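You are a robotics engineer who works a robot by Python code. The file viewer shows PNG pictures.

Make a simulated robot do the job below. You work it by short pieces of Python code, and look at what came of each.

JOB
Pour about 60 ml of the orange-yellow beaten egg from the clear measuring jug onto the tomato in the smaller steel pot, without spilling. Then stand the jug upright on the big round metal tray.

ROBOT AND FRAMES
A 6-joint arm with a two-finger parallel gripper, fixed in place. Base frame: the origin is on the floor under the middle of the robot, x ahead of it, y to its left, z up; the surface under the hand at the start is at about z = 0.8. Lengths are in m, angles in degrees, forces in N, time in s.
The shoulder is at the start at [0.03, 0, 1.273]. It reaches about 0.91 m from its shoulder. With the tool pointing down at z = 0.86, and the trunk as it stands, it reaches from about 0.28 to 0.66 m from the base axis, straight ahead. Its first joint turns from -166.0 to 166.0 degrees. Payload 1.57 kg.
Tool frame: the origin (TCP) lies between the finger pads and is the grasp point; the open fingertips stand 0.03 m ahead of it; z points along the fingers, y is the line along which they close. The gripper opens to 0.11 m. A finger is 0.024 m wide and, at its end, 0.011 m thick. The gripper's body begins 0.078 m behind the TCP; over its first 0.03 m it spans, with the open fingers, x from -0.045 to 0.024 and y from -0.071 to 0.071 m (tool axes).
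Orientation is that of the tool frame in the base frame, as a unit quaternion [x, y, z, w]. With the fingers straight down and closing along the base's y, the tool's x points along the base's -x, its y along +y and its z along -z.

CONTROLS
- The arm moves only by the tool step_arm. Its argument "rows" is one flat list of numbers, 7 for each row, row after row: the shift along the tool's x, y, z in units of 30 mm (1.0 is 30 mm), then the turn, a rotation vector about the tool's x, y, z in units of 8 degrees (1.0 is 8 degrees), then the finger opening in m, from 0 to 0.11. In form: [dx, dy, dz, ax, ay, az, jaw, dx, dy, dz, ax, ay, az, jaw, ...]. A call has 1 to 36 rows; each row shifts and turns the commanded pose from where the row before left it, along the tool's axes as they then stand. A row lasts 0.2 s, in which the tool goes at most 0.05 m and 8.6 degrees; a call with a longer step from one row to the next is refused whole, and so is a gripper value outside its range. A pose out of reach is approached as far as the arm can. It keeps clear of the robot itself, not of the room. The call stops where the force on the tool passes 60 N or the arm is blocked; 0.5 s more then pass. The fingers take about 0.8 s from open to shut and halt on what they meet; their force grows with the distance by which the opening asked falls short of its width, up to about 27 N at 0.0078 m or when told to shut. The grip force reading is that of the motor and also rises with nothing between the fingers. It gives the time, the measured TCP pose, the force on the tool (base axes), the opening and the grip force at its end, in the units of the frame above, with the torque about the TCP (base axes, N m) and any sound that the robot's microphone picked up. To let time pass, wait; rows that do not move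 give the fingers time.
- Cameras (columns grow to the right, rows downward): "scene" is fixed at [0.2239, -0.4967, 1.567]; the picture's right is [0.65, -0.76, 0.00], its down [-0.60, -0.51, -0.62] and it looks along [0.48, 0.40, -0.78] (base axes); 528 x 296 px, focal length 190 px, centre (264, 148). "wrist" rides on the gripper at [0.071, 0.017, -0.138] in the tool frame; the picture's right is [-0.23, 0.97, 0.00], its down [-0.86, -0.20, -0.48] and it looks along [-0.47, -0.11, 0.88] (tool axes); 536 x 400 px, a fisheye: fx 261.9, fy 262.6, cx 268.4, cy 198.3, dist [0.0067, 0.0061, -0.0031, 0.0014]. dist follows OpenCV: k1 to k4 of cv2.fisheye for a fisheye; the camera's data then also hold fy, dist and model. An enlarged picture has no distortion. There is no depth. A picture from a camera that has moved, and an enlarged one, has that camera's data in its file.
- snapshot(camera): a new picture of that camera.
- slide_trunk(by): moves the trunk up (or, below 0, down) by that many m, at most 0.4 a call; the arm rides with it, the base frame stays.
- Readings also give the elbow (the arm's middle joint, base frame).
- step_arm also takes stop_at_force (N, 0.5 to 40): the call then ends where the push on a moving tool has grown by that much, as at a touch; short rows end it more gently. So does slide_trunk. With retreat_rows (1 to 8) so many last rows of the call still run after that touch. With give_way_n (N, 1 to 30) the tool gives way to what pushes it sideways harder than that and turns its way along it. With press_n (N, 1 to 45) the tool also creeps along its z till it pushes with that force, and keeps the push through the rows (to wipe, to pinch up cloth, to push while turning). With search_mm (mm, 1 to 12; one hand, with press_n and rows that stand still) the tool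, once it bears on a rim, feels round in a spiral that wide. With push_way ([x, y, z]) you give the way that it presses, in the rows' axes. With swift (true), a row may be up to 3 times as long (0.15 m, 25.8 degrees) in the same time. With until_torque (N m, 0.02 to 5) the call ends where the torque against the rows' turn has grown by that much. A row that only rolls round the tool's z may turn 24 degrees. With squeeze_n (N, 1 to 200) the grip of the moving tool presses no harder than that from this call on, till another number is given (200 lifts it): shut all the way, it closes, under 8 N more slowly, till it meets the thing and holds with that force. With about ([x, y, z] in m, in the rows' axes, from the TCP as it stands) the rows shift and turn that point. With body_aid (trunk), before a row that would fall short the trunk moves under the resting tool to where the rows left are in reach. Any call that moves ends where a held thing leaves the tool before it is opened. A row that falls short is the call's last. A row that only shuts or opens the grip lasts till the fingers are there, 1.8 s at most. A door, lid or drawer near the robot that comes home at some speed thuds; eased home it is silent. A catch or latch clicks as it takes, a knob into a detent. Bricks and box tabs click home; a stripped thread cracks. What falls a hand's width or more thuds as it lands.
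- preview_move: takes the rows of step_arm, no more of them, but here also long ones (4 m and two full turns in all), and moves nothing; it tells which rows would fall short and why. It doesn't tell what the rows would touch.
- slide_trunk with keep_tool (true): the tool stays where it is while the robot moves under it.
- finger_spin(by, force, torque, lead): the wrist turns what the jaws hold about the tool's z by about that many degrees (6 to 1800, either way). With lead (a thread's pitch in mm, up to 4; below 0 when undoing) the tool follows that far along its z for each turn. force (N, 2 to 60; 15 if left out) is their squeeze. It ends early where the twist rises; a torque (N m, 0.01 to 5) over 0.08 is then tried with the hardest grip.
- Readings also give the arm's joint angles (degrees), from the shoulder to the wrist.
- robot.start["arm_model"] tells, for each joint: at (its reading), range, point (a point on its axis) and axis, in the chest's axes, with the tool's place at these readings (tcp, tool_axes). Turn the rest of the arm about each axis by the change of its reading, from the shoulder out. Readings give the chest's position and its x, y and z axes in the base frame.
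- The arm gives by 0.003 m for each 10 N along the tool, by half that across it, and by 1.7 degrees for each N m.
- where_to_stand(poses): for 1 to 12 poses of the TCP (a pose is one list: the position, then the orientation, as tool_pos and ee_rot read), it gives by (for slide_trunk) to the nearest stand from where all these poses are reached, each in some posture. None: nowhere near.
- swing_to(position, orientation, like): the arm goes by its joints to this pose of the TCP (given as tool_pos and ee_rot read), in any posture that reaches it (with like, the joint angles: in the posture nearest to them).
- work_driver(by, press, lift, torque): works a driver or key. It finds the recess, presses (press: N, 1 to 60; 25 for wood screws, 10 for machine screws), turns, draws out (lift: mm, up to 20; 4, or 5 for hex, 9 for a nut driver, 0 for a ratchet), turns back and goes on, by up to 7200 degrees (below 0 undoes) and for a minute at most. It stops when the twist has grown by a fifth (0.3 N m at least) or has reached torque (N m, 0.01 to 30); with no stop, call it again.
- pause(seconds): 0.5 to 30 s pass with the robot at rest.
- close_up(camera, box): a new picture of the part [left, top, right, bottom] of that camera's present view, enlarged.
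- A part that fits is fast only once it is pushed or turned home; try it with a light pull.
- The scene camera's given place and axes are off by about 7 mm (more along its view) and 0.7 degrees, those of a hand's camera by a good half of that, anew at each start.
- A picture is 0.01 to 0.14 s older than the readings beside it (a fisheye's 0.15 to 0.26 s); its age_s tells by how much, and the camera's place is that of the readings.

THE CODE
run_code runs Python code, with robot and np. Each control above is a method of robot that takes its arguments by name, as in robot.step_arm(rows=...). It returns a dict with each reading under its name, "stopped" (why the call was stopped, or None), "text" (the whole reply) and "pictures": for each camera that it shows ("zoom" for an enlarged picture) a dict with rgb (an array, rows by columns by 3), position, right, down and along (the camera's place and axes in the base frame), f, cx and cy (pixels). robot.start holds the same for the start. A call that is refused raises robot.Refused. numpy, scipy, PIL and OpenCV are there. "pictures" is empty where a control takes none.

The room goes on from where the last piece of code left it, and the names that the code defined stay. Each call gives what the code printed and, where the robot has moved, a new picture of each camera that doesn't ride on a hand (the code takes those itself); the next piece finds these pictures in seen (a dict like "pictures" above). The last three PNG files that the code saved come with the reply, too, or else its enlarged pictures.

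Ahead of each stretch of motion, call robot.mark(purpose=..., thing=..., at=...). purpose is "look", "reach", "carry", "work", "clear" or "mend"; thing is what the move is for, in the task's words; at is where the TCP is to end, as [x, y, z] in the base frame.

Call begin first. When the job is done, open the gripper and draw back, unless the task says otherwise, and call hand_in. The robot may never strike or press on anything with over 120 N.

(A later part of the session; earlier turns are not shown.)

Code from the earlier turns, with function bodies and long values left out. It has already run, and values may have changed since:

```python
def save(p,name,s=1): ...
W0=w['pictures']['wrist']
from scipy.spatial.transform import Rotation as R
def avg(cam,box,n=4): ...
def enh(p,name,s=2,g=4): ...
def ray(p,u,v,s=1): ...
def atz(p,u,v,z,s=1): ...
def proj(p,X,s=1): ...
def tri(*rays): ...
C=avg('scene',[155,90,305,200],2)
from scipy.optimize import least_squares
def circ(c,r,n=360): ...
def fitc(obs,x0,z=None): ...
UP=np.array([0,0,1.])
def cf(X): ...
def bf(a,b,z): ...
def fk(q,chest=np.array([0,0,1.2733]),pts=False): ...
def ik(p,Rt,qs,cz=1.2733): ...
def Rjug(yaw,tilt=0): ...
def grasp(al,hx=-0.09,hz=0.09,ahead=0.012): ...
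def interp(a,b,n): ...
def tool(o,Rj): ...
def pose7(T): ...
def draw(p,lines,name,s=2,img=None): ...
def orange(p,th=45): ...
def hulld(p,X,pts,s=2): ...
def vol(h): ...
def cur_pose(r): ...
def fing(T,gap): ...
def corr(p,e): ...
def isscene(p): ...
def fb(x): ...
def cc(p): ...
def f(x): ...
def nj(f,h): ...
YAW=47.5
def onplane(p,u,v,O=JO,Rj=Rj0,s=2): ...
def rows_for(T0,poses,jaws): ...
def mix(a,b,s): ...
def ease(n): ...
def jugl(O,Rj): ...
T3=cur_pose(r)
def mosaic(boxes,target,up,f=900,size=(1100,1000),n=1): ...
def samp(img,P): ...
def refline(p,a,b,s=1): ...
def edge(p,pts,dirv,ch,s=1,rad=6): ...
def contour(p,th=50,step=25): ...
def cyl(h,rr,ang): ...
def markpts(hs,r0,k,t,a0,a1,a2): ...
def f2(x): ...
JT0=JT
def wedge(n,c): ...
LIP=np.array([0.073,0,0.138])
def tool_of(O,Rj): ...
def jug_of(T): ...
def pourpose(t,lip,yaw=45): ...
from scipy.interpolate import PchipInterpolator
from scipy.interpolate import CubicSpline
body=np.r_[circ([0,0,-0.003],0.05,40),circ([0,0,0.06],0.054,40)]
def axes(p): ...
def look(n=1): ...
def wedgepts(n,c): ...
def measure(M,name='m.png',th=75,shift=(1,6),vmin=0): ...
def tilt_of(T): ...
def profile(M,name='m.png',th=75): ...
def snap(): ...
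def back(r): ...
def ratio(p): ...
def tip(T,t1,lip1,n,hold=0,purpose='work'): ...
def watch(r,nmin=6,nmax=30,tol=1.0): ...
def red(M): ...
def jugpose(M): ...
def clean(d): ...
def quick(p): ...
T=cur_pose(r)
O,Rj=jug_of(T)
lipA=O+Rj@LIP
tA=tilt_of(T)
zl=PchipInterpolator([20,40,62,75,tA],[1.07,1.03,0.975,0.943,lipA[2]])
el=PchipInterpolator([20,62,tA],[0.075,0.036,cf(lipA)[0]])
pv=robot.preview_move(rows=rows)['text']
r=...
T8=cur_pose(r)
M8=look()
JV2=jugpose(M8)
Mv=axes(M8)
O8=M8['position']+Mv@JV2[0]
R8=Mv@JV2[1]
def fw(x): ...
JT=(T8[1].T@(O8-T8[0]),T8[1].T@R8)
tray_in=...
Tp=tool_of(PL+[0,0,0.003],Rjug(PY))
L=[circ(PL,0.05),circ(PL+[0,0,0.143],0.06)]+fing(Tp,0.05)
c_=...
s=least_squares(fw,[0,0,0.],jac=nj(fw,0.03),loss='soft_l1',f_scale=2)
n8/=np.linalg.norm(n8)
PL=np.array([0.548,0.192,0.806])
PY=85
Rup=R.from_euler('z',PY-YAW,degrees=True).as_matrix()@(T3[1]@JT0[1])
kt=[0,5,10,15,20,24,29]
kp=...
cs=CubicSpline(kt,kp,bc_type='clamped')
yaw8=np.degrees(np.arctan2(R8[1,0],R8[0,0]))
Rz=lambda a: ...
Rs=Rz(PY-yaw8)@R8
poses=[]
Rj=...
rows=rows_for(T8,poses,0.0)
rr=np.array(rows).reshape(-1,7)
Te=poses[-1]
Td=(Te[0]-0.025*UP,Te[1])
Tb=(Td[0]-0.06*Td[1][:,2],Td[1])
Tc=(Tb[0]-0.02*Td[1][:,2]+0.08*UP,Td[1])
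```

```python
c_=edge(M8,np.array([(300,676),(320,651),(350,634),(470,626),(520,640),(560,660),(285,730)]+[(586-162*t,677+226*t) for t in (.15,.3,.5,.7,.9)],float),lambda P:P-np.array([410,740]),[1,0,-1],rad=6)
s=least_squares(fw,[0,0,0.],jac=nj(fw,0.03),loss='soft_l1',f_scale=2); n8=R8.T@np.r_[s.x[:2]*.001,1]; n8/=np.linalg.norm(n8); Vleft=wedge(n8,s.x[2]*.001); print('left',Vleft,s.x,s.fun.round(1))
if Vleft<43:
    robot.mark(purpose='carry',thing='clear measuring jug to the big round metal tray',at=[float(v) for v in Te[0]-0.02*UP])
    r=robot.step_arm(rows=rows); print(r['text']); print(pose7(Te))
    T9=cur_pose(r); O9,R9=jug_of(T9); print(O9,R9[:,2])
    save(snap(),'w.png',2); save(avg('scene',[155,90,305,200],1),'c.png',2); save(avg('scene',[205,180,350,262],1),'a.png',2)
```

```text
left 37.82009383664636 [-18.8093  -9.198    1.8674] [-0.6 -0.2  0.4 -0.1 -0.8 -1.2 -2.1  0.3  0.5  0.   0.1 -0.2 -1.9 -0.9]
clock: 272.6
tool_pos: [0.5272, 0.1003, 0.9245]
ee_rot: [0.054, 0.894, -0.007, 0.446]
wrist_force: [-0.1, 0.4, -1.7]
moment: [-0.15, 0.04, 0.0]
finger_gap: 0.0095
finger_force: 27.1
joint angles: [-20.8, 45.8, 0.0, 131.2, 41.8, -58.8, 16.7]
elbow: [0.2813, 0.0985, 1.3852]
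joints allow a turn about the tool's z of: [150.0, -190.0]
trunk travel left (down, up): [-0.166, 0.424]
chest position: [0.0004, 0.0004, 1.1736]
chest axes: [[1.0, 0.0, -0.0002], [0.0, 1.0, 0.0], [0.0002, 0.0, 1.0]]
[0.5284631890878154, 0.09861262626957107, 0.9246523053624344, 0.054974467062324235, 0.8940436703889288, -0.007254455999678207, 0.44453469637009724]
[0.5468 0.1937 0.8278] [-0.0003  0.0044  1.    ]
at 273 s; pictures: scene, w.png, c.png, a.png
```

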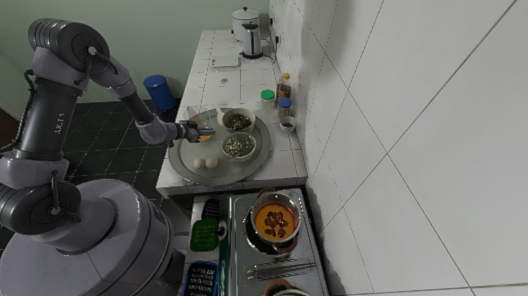

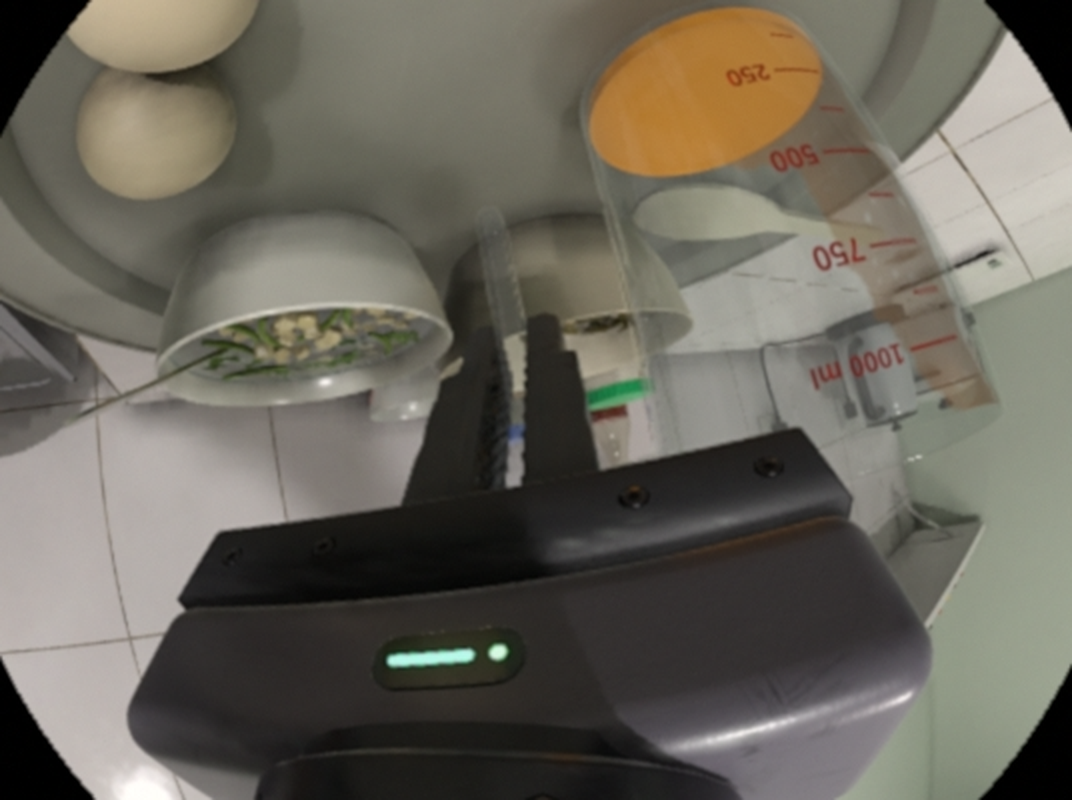

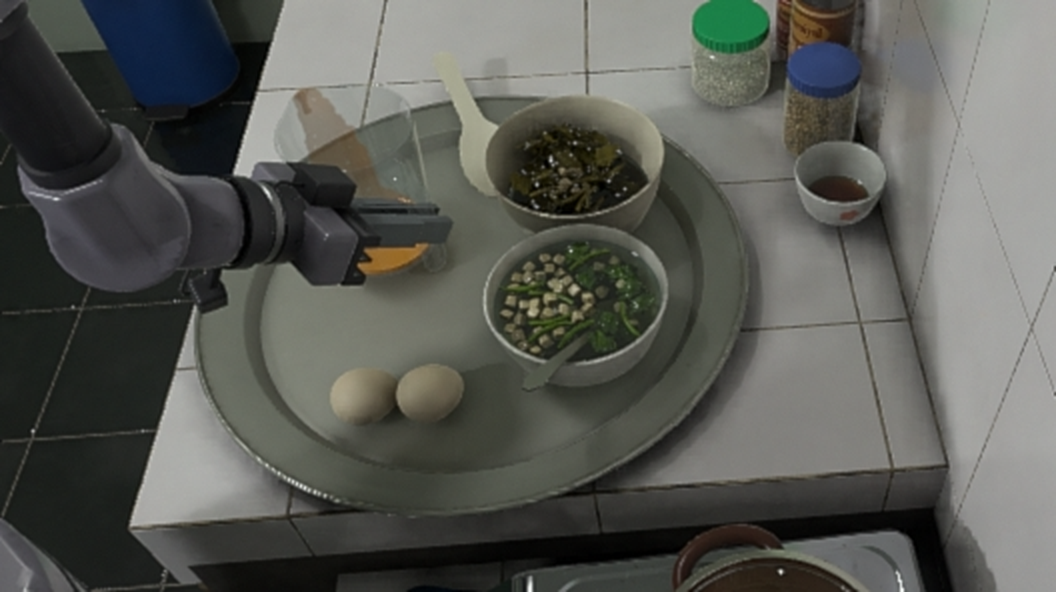

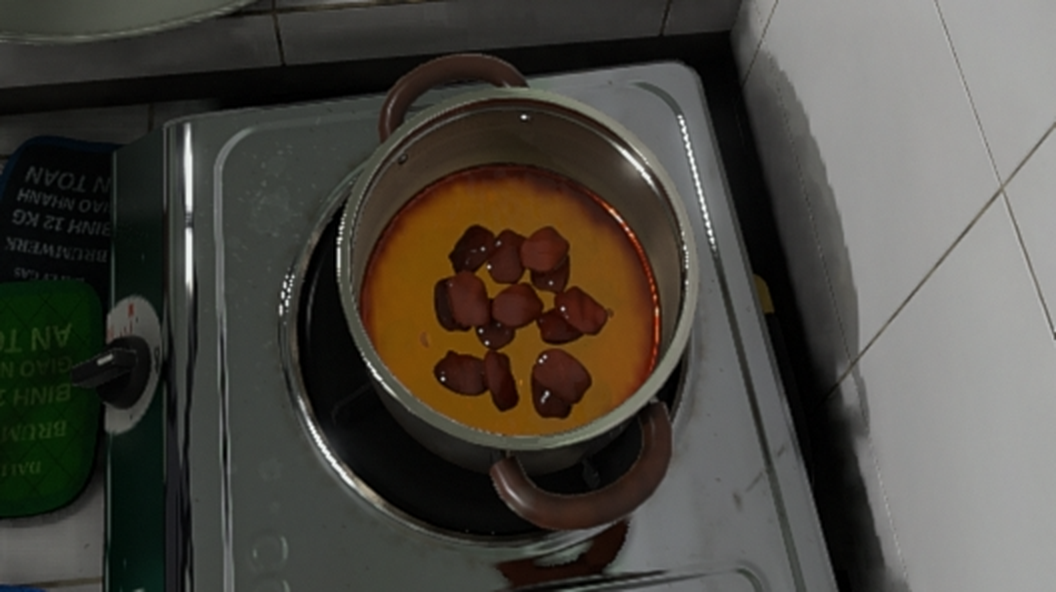

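```python
dz=np.cumsum([0.004,0.004,0.003]+[0.0015]*10)
poses=[(T9[0]-d*UP,Te[1]) for d in dz]
robot.mark(purpose='carry',thing='clear measuring jug to the big round metal tray',at=[float(v) for v in T9[0]-0.02*UP])
r=robot.step_arm(rows=rows_for(T9,poses,0.0),stop_at_force=2.0); print(r['text'])
T10=cur_pose(r); print(jug_of(T10)[0],jug_of(T10)[1][:,2])
r=robot.pause(seconds=1); print(r['mean force'],r['moment'])
```

```text
clock: 275.8
tool_pos: [0.5277, 0.1008, 0.9014]
ee_rot: [0.054, 0.893, -0.005, 0.446]
wrist_force: [0.0, -0.3, -0.9]
moment: [-0.01, 0.01, 0.01]
finger_gap: 0.0095
finger_force: 27.3
joint angles: [-20.6, 50.2, 0.0, 129.7, 41.5, -61.9, 19.4]
elbow: [0.2962, 0.0985, 1.3649]
joints allow a turn about the tool's z of: [150.0, -190.0]
trunk travel left (down, up): [-0.166, 0.424]
chest position: [0.0003, 0.0004, 1.1736]
chest axes: [[1.0, 0.0, -0.0001], [0.0, 1.0, 0.0], [0.0001, 0.0, 1.0]]
stopped in row 13: the force on the tool changed by as much as was asked; the commanded pose now lies on the row's line, as far along as the tool got
[0.5473 0.1945 0.8051] [-0.0014  0.0009  1.    ]
[-0.45, 0.12, -1.48] [-0.04, 0.03, 0.03]
at 277 s; pictures: scene
```

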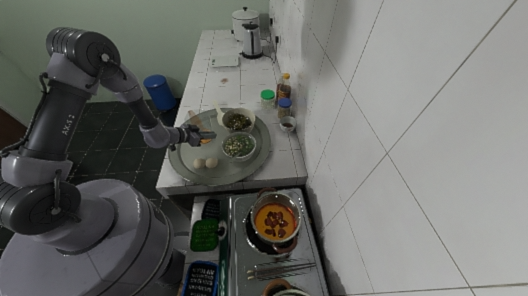

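```python
T=cur_pose(r); zt=T[1][:,2]; Ta=(T[0]-0.0006*UP,T[1])
end=Ta[0]-0.085*zt+0.075*UP-0.035*T[1][:,1]
robot.mark(purpose='clear',thing='clear measuring jug',at=[float(v) for v in end])
cs=CubicSpline([0,3,6,9,13],[Ta[0],Ta[0]-0.025*zt,Ta[0]-0.065*zt+0.005*UP,Ta[0]-0.082*zt+0.04*UP-0.015*T[1][:,1],end],bc_type='clamped')
poses=[Ta]*6+[(cs(i),T[1]) for i in range(1,14)]
jaws=[0.012,0.02,0.029,0.029,0.029,0.029]+[0.029]*8+[0.045,0.06,0.075,0.09,0.09]
rows=rows_for(T,poses,jaws); pv=robot.preview_move(rows=rows)['text']; print(pv)
if 'every row' in pv:
    r=robot.step_arm(rows=rows); print(r['text'])
    save(snap(),'w.png',2); save(avg('scene',[155,90,305,200],1),'c.png',2); save(avg('scene',[180,166,350,296],1),'a.png',2)
```

```text
would fall short: row 16, 17, 19 (row 16: joint 3 at its end (1 is at the shoulder); short by 0.009 m and 0.0 degrees; the last pose is in reach with the trunk moved by -0.1 m; with body_aid the robot looks for a place from which the rows are in reach)
at 277 s; pictures: scene
```

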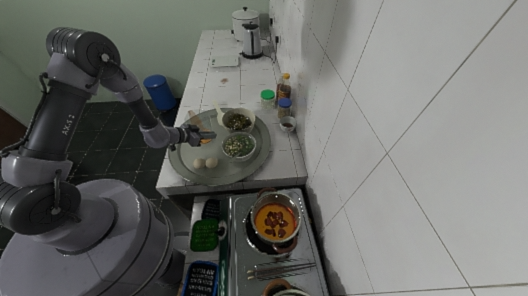

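```python
yt=T[1][:,1]; end=Ta[0]-0.07*zt+0.11*UP-0.04*yt
cs=CubicSpline([0,3,6,9,13],[Ta[0],Ta[0]-0.022*zt,Ta[0]-0.058*zt+0.005*UP,Ta[0]-0.07*zt+0.055*UP-0.018*yt,end],bc_type='clamped')
pit=np.r_[np.zeros(5),ease(8)*25]
poses=[Ta]*6+[(cs(i),R.from_rotvec(yt*np.radians(pit[i-1])).as_matrix()@T[1]) for i in range(1,14)]
print(poses[-1][1][:,2])
rows=rows_for(T,poses,jaws); pv=robot.preview_move(rows=rows)['text']; print(pv)
if 'every row' in pv and poses[-1][1][2,2]<-0.8:
    robot.mark(purpose='clear',thing='clear measuring jug',at=[float(v) for v in end])
    r=robot.step_arm(rows=rows); print(r['text'])
    save(snap(),'w.png',2); save(avg('scene',[155,90,305,200],1),'c.png',2); save(avg('scene',[180,166,350,296],1),'a.png',2)
```

```text
[ 0.47   -0.0129 -0.8826]
every row is in reach
clock: 281.6
tool_pos: [0.4671, 0.0645, 1.0507]
ee_rot: [0.056, 0.968, 0.008, 0.243]
wrist_force: [-0.1, -0.9, 0.6]
moment: [0.01, 0.0, -0.02]
finger_gap: 0.0906
finger_force: 0.0
joint angles: [-11.9, 12.9, 0.0, 130.7, 147.8, -12.6, -125.0]
elbow: [0.1408, 0.0232, 1.5013]
joints allow a turn about the tool's z of: [300.0, -50.0]
trunk travel left (down, up): [-0.166, 0.424]
chest position: [0.0004, 0.0005, 1.1736]
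chest axes: [[1.0, 0.0, -0.0002], [0.0, 1.0, 0.0], [0.0002, 0.0, 1.0]]
at 282 s; pictures: scene, w.png, c.png, a.png
```

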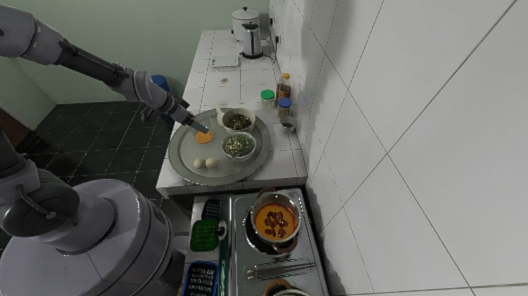

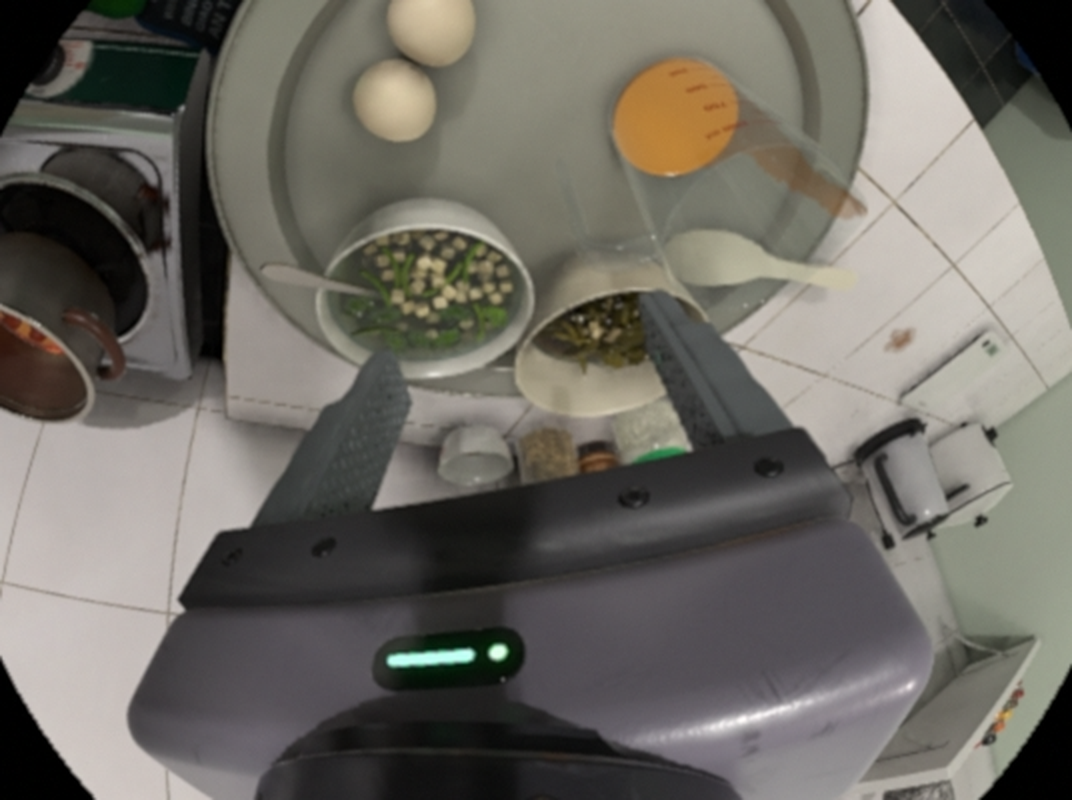

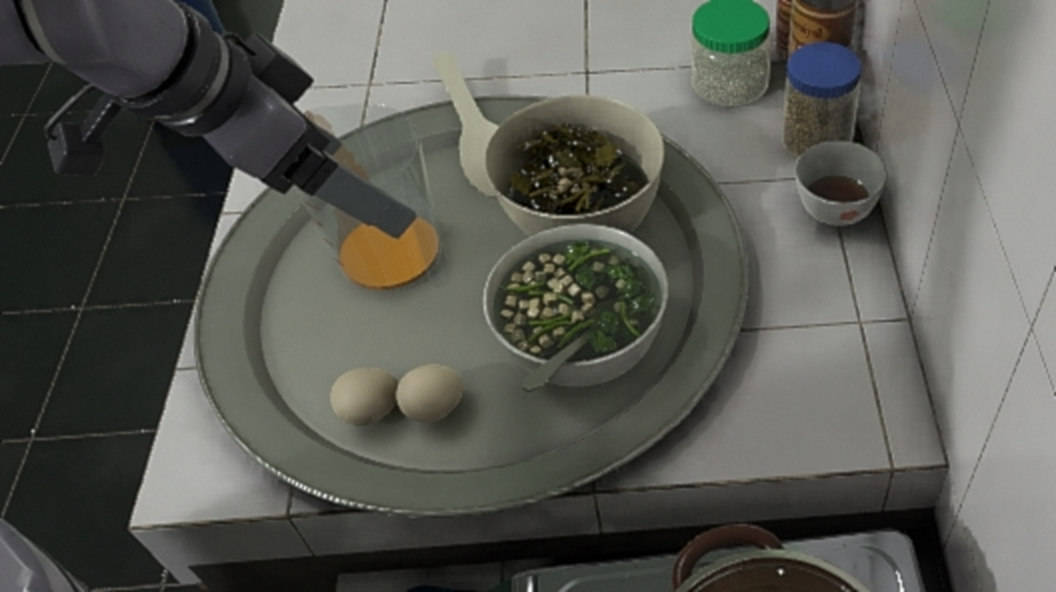

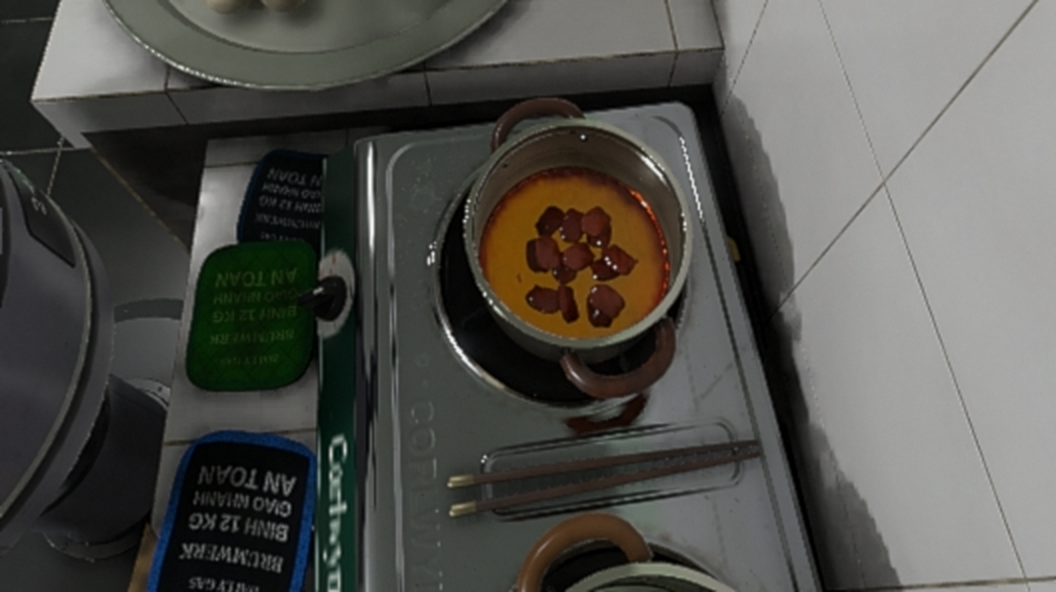

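Request:
hand_in()

```text
Handed in.
```

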